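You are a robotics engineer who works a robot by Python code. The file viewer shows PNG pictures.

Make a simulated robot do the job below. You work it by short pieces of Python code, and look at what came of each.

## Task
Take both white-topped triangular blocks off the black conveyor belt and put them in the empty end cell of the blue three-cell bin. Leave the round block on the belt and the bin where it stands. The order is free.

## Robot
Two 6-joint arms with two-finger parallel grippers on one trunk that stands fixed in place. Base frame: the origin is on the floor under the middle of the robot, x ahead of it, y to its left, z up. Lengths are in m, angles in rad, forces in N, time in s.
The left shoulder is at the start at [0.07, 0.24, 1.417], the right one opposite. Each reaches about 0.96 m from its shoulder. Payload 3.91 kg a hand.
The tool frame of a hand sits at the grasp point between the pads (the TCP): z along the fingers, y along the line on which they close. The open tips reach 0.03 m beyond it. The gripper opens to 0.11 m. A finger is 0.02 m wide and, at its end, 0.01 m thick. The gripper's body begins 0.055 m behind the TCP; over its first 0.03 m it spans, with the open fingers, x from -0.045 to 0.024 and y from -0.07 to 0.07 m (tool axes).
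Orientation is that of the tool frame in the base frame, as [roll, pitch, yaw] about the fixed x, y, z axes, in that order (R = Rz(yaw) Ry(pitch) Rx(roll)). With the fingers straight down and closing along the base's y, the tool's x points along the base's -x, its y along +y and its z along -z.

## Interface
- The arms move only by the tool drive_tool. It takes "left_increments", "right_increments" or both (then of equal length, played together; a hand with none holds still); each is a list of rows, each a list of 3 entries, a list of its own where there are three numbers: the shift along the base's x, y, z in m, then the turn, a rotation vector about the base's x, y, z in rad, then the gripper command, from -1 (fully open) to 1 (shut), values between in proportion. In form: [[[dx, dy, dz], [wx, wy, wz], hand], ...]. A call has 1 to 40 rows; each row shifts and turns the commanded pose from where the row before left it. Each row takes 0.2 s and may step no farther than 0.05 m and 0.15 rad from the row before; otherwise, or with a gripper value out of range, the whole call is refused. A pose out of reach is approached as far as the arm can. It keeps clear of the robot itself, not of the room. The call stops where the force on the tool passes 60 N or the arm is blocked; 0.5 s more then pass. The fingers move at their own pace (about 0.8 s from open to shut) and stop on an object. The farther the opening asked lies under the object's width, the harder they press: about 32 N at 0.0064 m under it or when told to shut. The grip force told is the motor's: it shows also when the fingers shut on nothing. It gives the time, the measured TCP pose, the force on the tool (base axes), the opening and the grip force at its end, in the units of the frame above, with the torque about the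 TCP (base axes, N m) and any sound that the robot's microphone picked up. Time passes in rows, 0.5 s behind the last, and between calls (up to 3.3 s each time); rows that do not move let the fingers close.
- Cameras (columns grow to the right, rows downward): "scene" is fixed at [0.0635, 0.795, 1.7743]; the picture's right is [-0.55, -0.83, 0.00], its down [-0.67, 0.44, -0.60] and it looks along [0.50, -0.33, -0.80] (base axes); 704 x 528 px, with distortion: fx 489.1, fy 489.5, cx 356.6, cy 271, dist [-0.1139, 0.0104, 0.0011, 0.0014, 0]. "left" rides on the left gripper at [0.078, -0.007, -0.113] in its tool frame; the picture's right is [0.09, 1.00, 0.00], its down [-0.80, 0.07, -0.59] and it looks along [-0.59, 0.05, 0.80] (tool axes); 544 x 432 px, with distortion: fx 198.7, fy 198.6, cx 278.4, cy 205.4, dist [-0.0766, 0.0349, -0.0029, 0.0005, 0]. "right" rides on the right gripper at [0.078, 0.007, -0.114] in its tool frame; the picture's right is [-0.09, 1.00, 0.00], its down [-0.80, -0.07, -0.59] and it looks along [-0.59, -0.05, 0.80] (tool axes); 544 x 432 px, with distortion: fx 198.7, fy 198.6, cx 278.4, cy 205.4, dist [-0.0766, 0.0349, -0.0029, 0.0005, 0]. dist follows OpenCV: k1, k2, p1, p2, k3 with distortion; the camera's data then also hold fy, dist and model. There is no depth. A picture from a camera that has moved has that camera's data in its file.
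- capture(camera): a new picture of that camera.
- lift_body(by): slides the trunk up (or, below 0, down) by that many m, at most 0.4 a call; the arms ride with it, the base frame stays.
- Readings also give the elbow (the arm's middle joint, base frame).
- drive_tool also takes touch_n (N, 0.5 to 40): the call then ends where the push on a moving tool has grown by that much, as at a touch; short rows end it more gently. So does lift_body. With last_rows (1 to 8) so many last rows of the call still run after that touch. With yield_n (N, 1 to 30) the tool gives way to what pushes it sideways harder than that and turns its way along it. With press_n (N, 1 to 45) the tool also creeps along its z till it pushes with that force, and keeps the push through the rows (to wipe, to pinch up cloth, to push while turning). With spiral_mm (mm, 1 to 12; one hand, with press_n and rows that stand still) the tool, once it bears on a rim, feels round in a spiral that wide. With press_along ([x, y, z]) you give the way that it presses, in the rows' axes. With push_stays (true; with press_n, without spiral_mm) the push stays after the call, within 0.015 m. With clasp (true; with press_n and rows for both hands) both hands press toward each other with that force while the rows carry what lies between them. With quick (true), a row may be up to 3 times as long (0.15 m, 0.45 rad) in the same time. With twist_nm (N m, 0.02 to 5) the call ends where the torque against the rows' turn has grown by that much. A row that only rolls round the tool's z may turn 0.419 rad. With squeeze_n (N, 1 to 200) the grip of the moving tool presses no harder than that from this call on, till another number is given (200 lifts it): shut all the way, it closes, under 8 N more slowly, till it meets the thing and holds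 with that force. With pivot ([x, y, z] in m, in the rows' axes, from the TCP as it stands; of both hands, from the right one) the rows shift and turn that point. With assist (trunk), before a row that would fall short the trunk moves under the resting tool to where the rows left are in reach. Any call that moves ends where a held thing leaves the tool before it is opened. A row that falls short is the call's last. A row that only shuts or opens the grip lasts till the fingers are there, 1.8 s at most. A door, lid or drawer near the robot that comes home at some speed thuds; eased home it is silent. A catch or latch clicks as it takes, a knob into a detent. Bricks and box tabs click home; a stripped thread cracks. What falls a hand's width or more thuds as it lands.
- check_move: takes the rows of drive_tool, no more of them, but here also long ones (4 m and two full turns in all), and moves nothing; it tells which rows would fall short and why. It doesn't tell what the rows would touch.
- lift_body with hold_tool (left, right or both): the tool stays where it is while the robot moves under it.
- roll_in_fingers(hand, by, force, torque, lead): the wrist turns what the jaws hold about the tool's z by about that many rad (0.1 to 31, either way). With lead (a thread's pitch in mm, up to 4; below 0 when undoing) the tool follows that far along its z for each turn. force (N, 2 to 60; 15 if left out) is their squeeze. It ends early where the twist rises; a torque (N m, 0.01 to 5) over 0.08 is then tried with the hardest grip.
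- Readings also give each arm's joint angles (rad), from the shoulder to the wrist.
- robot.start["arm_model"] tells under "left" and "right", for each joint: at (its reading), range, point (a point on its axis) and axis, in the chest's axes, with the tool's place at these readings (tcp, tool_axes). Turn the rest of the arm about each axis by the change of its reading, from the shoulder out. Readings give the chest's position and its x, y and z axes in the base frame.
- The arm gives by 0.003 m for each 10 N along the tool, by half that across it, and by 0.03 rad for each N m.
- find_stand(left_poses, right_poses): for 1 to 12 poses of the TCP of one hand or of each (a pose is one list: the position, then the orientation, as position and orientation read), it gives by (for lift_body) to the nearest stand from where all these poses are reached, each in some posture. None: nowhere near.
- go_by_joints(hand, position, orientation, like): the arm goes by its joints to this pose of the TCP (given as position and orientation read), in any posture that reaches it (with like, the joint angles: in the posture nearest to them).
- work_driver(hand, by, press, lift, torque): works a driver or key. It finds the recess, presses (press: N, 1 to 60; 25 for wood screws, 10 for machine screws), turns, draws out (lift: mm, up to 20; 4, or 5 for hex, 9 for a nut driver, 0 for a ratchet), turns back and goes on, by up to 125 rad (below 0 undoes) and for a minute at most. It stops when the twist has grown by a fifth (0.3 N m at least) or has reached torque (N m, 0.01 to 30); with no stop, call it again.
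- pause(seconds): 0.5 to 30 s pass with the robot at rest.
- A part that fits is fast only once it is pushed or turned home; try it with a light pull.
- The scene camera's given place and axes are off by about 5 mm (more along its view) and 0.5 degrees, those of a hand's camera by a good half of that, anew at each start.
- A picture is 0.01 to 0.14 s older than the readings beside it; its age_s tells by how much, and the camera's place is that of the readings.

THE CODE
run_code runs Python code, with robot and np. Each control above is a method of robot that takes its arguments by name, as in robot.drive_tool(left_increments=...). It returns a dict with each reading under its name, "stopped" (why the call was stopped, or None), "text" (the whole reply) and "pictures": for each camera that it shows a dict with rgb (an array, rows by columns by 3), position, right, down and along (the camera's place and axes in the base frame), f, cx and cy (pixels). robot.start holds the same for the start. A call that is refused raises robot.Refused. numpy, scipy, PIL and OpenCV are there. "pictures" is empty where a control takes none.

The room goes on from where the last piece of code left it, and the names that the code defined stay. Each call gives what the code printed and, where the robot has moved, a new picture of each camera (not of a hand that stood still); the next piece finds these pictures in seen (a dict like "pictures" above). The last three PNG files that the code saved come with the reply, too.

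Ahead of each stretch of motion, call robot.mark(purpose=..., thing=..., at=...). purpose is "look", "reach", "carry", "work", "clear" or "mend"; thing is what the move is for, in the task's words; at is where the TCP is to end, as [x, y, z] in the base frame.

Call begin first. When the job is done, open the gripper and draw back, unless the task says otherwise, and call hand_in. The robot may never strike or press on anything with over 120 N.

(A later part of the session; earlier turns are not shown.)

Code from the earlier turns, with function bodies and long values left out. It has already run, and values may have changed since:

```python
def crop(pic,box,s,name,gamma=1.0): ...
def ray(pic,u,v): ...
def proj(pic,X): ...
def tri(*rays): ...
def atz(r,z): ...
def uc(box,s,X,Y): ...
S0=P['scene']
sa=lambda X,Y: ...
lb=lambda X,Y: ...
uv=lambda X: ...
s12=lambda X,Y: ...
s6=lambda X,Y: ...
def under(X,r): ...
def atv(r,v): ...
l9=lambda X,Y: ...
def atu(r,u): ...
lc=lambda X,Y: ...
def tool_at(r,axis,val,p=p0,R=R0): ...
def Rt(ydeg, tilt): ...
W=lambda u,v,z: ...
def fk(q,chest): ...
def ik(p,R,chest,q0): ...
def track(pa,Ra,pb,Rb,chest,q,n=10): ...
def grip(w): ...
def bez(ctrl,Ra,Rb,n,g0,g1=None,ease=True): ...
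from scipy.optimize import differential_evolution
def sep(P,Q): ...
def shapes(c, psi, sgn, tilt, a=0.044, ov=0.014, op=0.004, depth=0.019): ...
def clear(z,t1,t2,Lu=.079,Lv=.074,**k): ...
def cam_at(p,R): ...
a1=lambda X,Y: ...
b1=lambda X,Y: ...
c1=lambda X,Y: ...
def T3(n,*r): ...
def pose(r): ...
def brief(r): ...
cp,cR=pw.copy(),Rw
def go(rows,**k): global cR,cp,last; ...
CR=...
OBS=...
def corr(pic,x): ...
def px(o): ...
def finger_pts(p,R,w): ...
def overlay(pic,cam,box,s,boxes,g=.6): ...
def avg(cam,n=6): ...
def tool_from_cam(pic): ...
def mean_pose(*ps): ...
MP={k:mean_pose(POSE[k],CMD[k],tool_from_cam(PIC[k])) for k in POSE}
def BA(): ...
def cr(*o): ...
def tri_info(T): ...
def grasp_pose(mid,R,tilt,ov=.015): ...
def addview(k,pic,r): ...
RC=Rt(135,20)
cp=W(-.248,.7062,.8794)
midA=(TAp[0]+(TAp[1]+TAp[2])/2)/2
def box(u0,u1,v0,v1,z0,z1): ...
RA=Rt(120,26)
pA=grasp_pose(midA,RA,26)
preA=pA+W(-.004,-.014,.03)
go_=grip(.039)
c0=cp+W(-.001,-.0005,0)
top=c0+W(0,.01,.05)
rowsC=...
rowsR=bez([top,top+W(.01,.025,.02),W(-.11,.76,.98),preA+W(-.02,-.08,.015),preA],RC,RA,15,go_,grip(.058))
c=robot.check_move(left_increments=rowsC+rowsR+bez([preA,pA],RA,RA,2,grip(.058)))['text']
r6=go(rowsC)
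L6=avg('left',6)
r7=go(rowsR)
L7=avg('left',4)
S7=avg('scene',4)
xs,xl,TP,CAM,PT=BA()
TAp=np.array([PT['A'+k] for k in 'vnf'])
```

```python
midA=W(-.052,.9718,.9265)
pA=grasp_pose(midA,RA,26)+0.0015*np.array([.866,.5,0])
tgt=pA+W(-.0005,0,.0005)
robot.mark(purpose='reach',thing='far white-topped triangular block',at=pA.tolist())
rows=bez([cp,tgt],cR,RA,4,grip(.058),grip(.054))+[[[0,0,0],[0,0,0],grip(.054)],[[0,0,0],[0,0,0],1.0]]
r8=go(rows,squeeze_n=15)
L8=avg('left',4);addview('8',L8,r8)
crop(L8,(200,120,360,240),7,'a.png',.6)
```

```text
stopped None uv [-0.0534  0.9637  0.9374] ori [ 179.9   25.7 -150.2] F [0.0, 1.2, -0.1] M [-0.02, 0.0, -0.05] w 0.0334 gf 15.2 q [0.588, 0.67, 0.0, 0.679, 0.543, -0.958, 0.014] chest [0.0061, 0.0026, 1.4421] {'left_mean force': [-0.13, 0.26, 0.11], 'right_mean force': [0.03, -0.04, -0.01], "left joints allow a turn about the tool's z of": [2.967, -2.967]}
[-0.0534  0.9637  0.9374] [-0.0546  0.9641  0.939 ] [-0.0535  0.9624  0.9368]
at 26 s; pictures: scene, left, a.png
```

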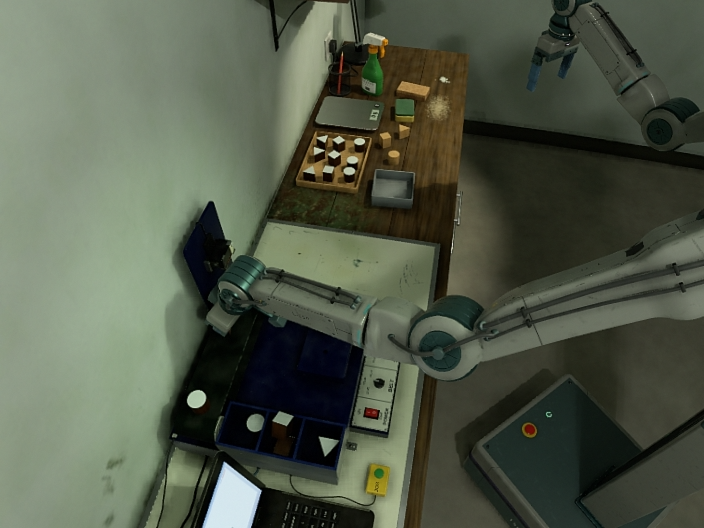

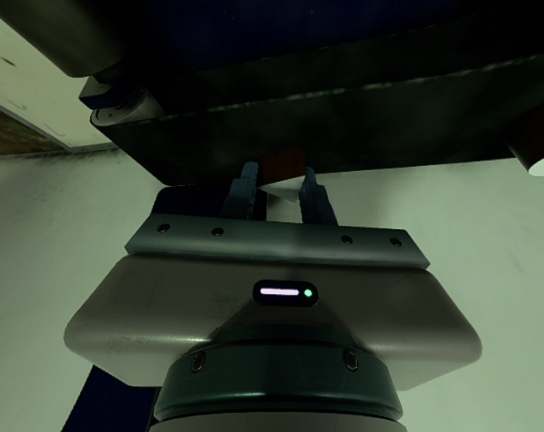

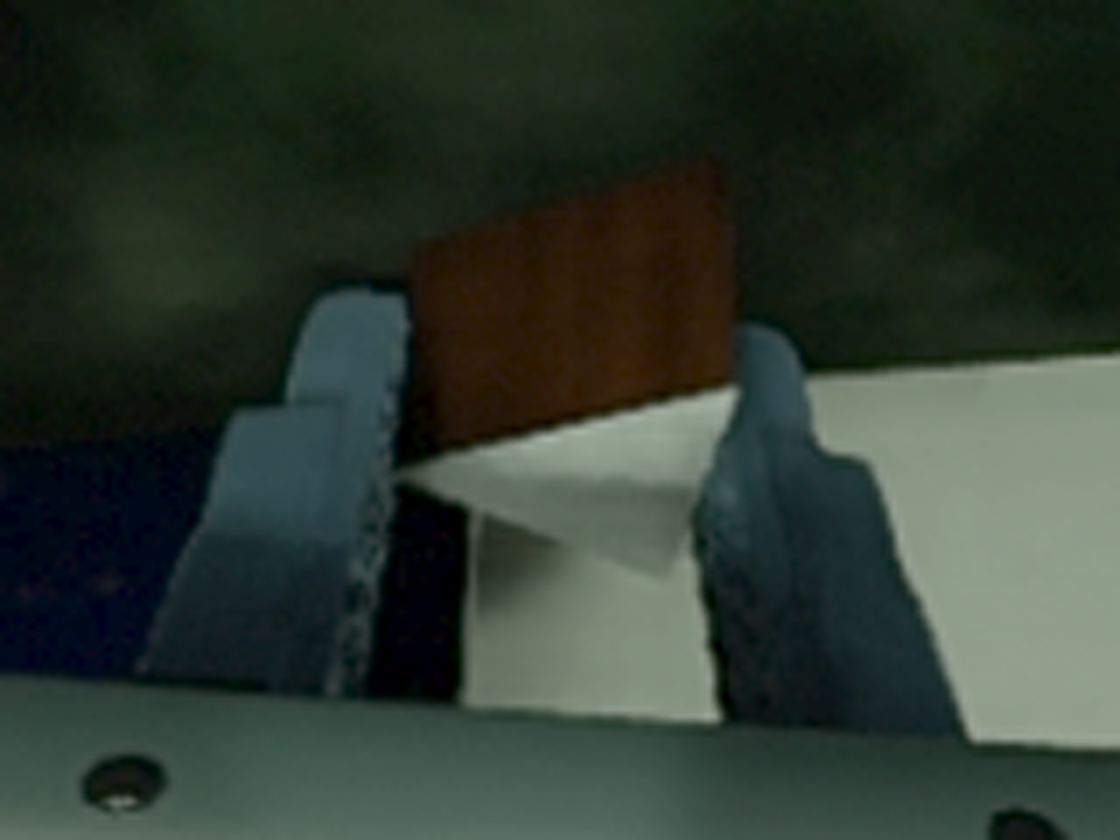

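```python
CR['a8']=('8',(200,120),7)
TP['8']=mean_pose(pose(r8),tool_from_cam(L8));CAM['8']=corr(cam_at(*TP['8']),xl)
Tg=np.array([atz(cr('a8',*p),.9265) for p in [(388,476),(740,383),(669,578)]]);tri_info(Tg)
inhandA=TP['8'][1].inv().apply(Tg-TP['8'][0]);print(inhandA)
midT=(inhandA[0]+(inhandA[1]+inhandA[2])/2)/2
PB=np.array([[-.2665,.7125],[-.2307,.733],[-.2307,.692]])
def clr(z):
    c=z[:2]
    T,_,_=shapes(c,z[2],-1,26,a=.041)
    _,lo,_=shapes(c,z[2],-1,26,a=.0334/.866,op=0,ov=.016)
    _,l2,h2=shapes(c,z[2],-1,26,a=.0334/.866,op=.0036,ov=.016)
    wall=lambda P:min((P-[-.2848,.689]).min(),([-.2088,.76]-P).min())
    return np.array([wall(T),wall(np.vstack(l2+h2))+.001,sep(PB,T),min(sep(PB,q) for q in lo)])
for psi in (-.1,0,.1,.2,.3):
    r=differential_evolution(lambda z:-clr(np.r_[z,psi]).min(),[(-.255,-.238),(.73,.745)],seed=0,maxiter=60,tol=1e-4,polish=False)
    print(psi,r.x,clr(np.r_[r.x,psi]))
```

```text
mid [-0.051   0.9712  0.9265] h 0.034681679047045326 side 0.040323255239533146 [62.4284 59.8861 59.4952]
[[-0.0038 -0.0176  0.0135]
 [ 0.0158  0.0175  0.0042]
 [-0.0205  0.0167  0.0217]]
-0.1 [-0.2451  0.7371] [0.0007 0.0028 0.0007 0.0007]
0 [-0.2453  0.7374] [0.0021 0.003  0.0021 0.0021]
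0.1 [-0.2463  0.7396] [0.0018 0.0018 0.002  0.0018]
0.2 [-0.2479  0.7412] [0.0022 0.0015 0.0018 0.0015]
0.3 [-0.2504  0.7403] [ 0.0054 -0.     -0.     -0.    ]
at 26 s; pictures: none, as the robot has not moved
```

```python
RD=Rt(136,26)
placeA=W(-.2453,.7378,.8665)-RD.apply(midT);print(uv(placeA))
hov=placeA+[0,0,.062]
c1_=cp+W(-.008,-.03,.028)
rows=bez([cp,cp+W(0,-.003,.016),cp+W(-.003,-.012,.025),c1_],cR,RA,4,1,ease=False)
rows+=bez([c1_,c1_+W(-.025,-.09,.012),W(-.15,.735,.95),hov],RA,RD,13,1)
c=robot.check_move(left_increments=rows+bez([hov,placeA],RD,RD,3,1))['text'];print(c);assert 'every row' in c
robot.mark(purpose='carry',thing='far white-topped triangular block',at=placeA.tolist())
r9=go(rows);L9=avg('left',8);addview('9',L9,r9)
crop(L9,(190,70,370,225),7,'a.png',.5)
```

```text
[-0.2454  0.7293  0.877 ]
every row is in reach
stopped None uv [-0.2444  0.7295  0.9383] ori [-179.9   25.7 -134.2] F [0.1, 0.0, -1.1] M [0.01, -0.02, -0.01] w 0.0334 gf 15.9 q [-0.747, 1.319, 0.0, 1.655, 0.641, -0.646, 1.361] chest [0.0032, 0.0028, 1.4426] {"left joints allow a turn about the tool's z of": [4.363, -1.571]}
[-0.2444  0.7295  0.9383] [-0.2454  0.7293  0.939 ] [-0.2443  0.7297  0.9371]
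at 30 s; pictures: scene, left, a.png
```

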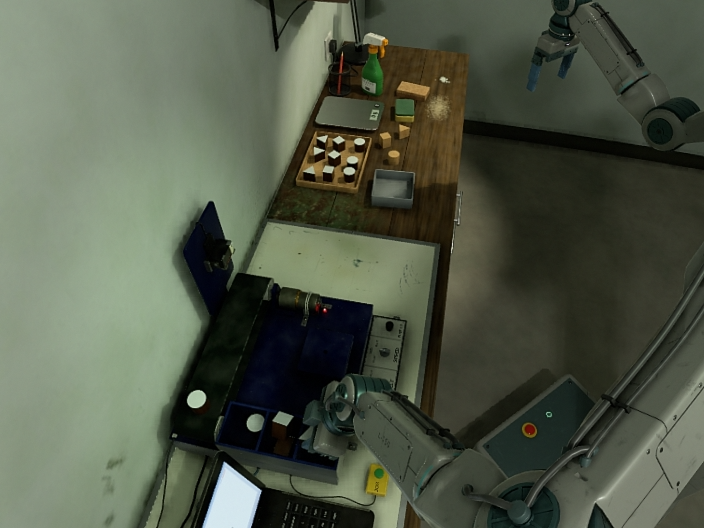

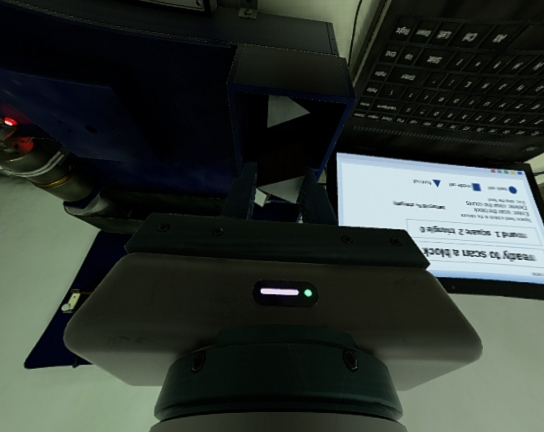

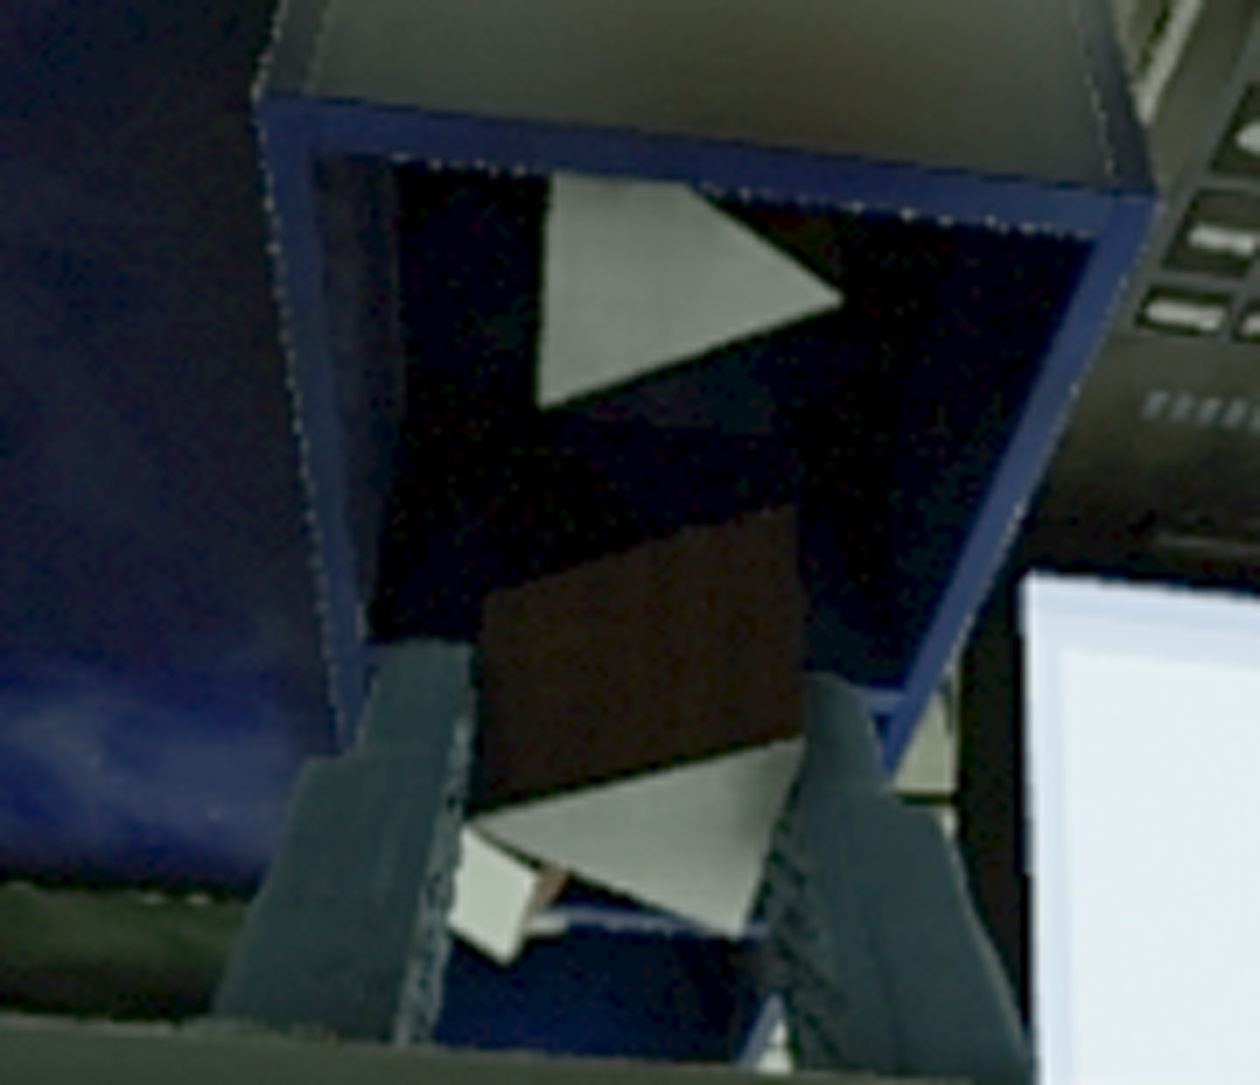

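```python
CR['a9']=('9',(190,70),7);MP['9']=mean_pose(pose(r9),tool_from_cam(L9));MP['8']=mean_pose(pose(r8),tool_from_cam(L8))
for n,p in dict(ei=(255,90),eo=(1160,196),in1=(313,150),in2=(1097,243),Pv=(850,299),Pf=(538,413),cube=(492,893)).items(): OBS[n].append(('a9',)+p)
OBS['in3']=[('a9',902,690),('a1',577,707)]
OBS.pop('led',None)
xs,xl,TP,CAM,PT=BA()
print(uv(TP['9'][0]),np.degrees(TP['9'][1].as_euler('xyz')))
for n in ('in1','in2','in3','Pv','Pf'):print(n,uv(PT[n]))
now=np.array([uv(TP['9'][0]+TP['9'][1].apply(x)) for x in inhandA]);print(now)
now2=np.array([uv(atz(cr('a9',*p),now[:,2].mean())) for p in [(462,823),(808,734),(739,940)]]);print(now2)
PB=np.array([uv(PT['Pv'])[:2],uv(PT['Pf'])[:2],[-.2307,.692]]);print(sep(PB,now2[:,:2]))
```

```text
[ 0.0038 -0.0009  0.0037  0.0043  0.0042  0.0025  0.0005  0.0024 -0.0024
 -0.0011  0.0011 -0.0003  0.0104  0.0293] rms 1.136427281493033 9.859018565219092 sd [0.0012 0.0007 0.0013]
[-0.2439  0.7292  0.9373] [-179.9338   25.6898 -134.2054]
in1 [-0.209   0.6889  0.8845]
in2 [-0.2851  0.6889  0.8846]
in3 [-0.2847  0.7597  0.8846]
Pv [-0.2671  0.7124  0.8652]
Pf [-0.2307  0.7335  0.8661]
[[-0.2264  0.7386  0.9268]
 [-0.2612  0.7165  0.9266]
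 [-0.2609  0.7568  0.9267]]
[[-0.2268  0.7381  0.9267]
 [-0.261   0.7165  0.9267]
 [-0.2614  0.7599  0.9267]]
0.0004985498279830784
at 30 s; pictures: none, as the robot has not moved
```

```python
robot.mark(purpose='carry',thing='far white-topped triangular block',at=placeA.tolist())
cs=cp.copy()
rows=bez([cp,cp+W(-.0003,-.0003,-.066)],cR,RD,13,1,ease=False)
r10=go(rows,touch_n=2.5)
L10=avg('left',8)
crop(L10,(170,110,390,240),6,'a.png',.5)
```

```text
stopped stopped in row 13 (left hand): the force on the tool changed by as much as was asked; the commanded pose now lies on the row's line, as far along as the tool got uv [-0.2449  0.7282  0.8779] ori [-179.9   25.7 -134.2] F [0.8, 1.0, 0.3] M [-0.01, 0.0, 0.02] w 0.0334 gf 15.9 q [-0.52, 1.026, 0.0, 1.504, 0.606, -0.721, 1.031] chest [0.0033, 0.0028, 1.4425] {"left joints allow a turn about the tool's z of": [4.014, -1.92], 'stopped in row 13 (left hand)': "the force on the tool changed by as much as was asked; the commanded pose now lies on the row's line, as far along as the tool got"}
at 33 s; pictures: scene, left, a.png
```

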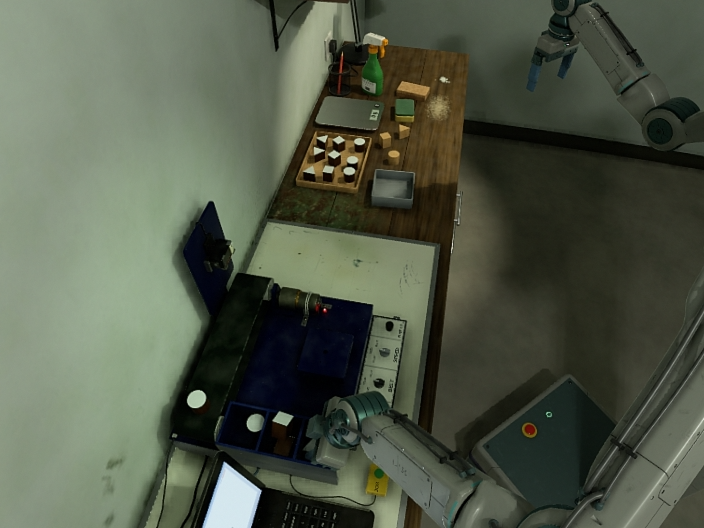

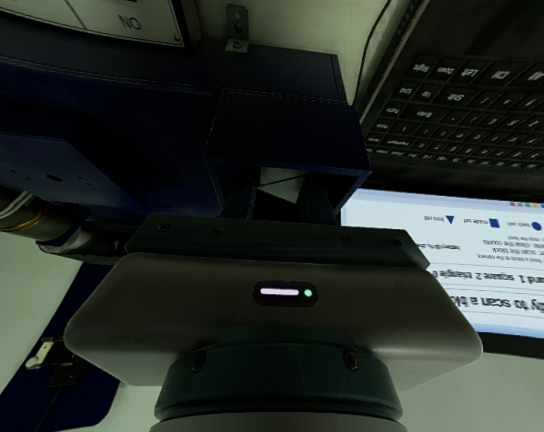

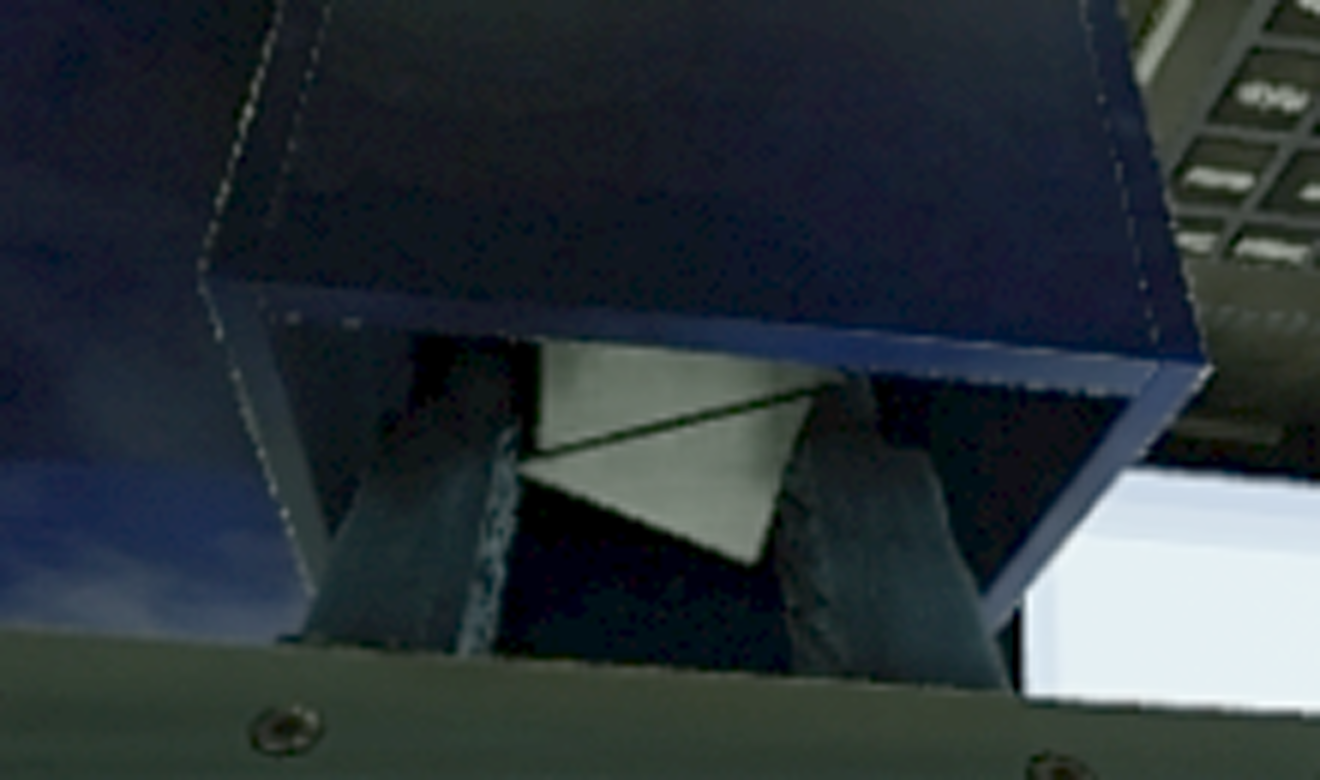

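```python
cp=W(-.2457,.729,.8778);go_=grip(.0385)
top=cp+W(-.001,0,.052);end=W(-.09,.75,1.05)
rows=[[[0,0,0],[0,0,0],go_]]+bez([cp,top],cR,RD,5,go_,ease=False)
rows+=bez([top,top+W(.003,0,.025),W(-.17,.735,1.0),end],RD,Rt(130,18),10,go_,-1)
c=robot.check_move(left_increments=rows)['text'];print(c);assert 'every row' in c
robot.mark(purpose='clear',thing='far white-topped triangular block',at=end.tolist())
go(rows)
S9=avg('scene',5)
crop(S9,(160,250,420,500),4,'a.png',0.55)
d=np.abs(S9['rgb'].astype(int)-S0['rgb']).clip(0,85).astype(np.uint8)*3
crop({'rgb':d},(160,190,420,528),3,'b.png')
```

```text
every row is in reach
stopped None uv [-0.0897  0.7487  1.0495] ori [-180.    18.  -139.8] F [-0.4, 0.2, 1.2] M [0.03, -0.01, 0.02] w 0.1098 gf 0.0 q [-0.152, 1.11, 0.0, 1.792, 0.836, -1.325, 0.939] chest [0.0044, 0.0016, 1.4426] {"left joints allow a turn about the tool's z of": [3.84, -2.094]}
at 37 s; pictures: scene, left, a.png, b.png
```

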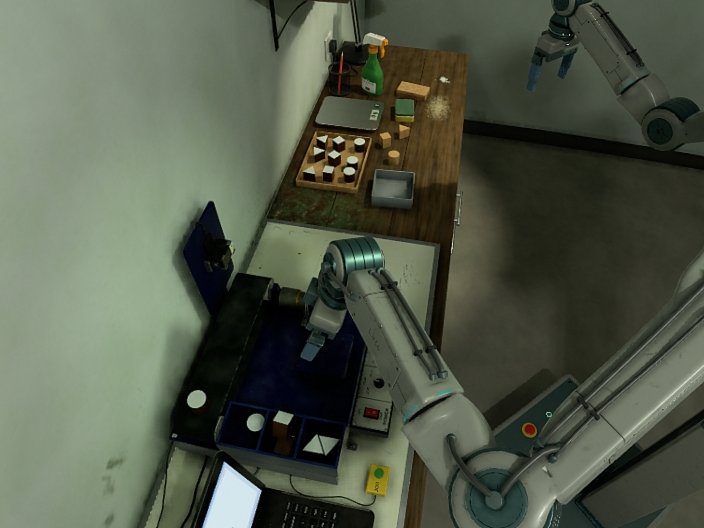

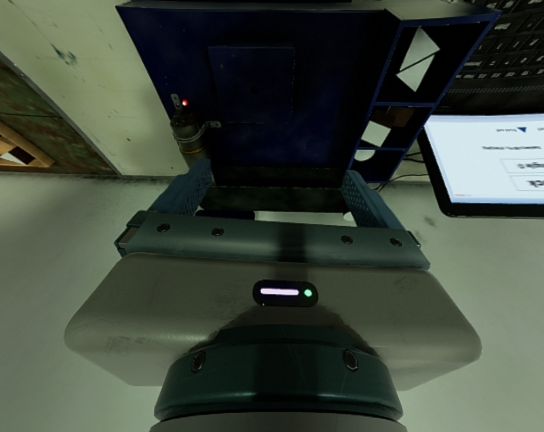

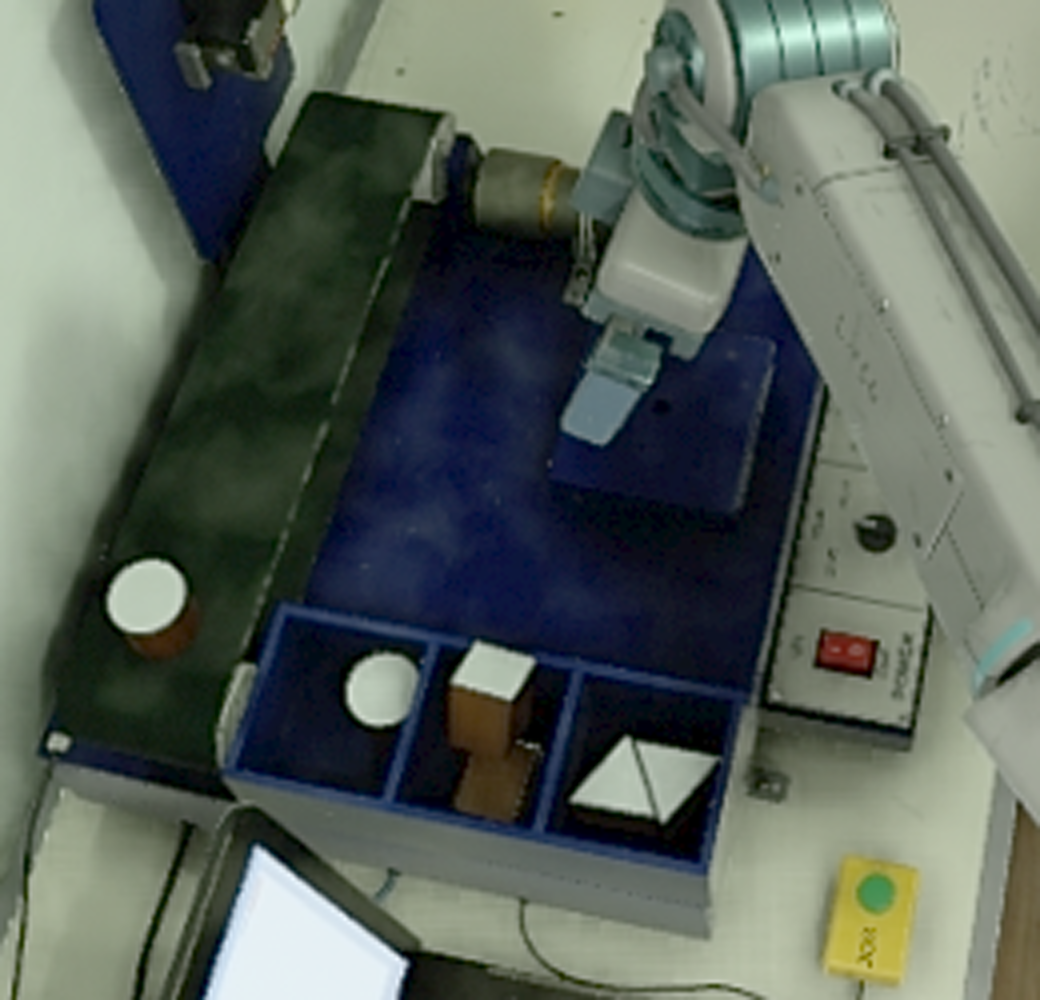

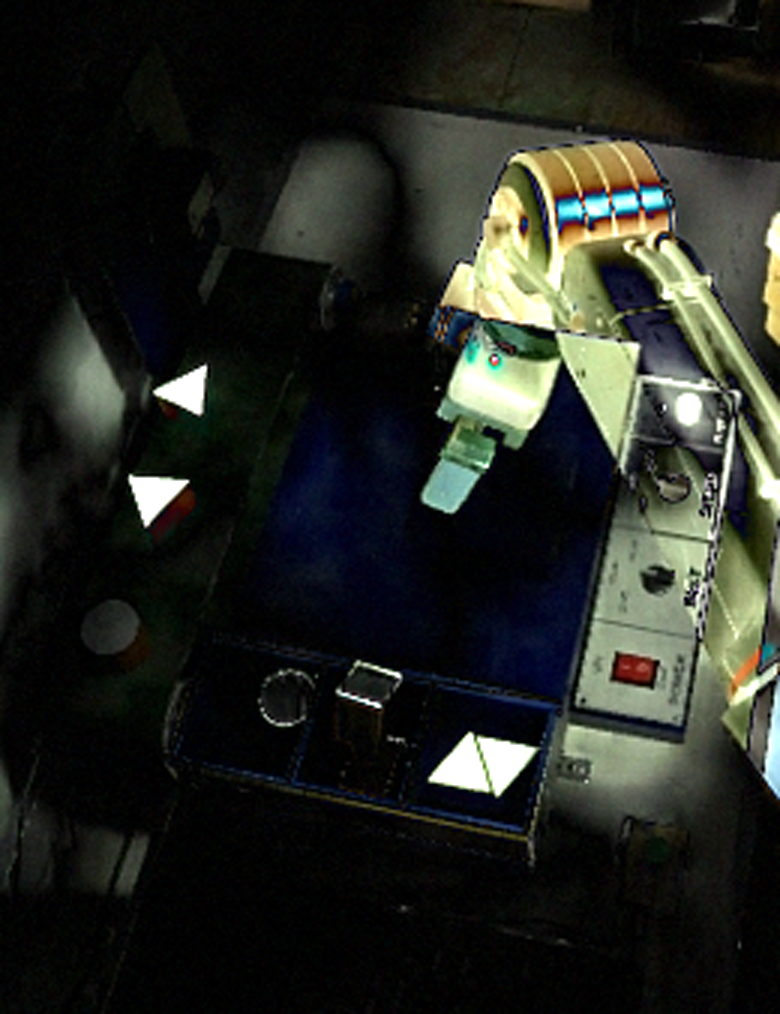

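```python
def cen(pic,b):
    g=pic['rgb'][b[1]:b[3],b[0]:b[2],1].astype(float);w=np.clip((g/np.percentile(g,95)-.35)/.4,0,1)
    y,x=np.mgrid[b[1]:b[3],b[0]:b[2]];return (x*w).sum()/w.sum(),(y*w).sum()/w.sum()
for n,b,z in (('cube',(268,407,298,430),.897),('round in bin',(243,410,268,436),.867),('round on belt',(185,387,211,412),.9265)):
    print(n,[uv(atz(ray(CAM['S'],*cen(p,b)),z)) for p in (S0,S7,S9)])
```

```text
cube [array([-0.2216,  0.8003,  0.897 ]), array([-0.2216,  0.8002,  0.897 ]), array([-0.2199,  0.8   ,  0.897 ])]
round in bin [array([-0.231 ,  0.8572,  0.867 ]), array([-0.2309,  0.8567,  0.867 ]), array([-0.2302,  0.8575,  0.867 ])]
round on belt [array([-0.2298,  0.9608,  0.9265]), array([-0.2298,  0.9608,  0.9265]), array([-0.2298,  0.9608,  0.9265])]
at 37 s; pictures: none, as the robot has not moved
```

Request:
hand_in()

```text
Handed in.
```

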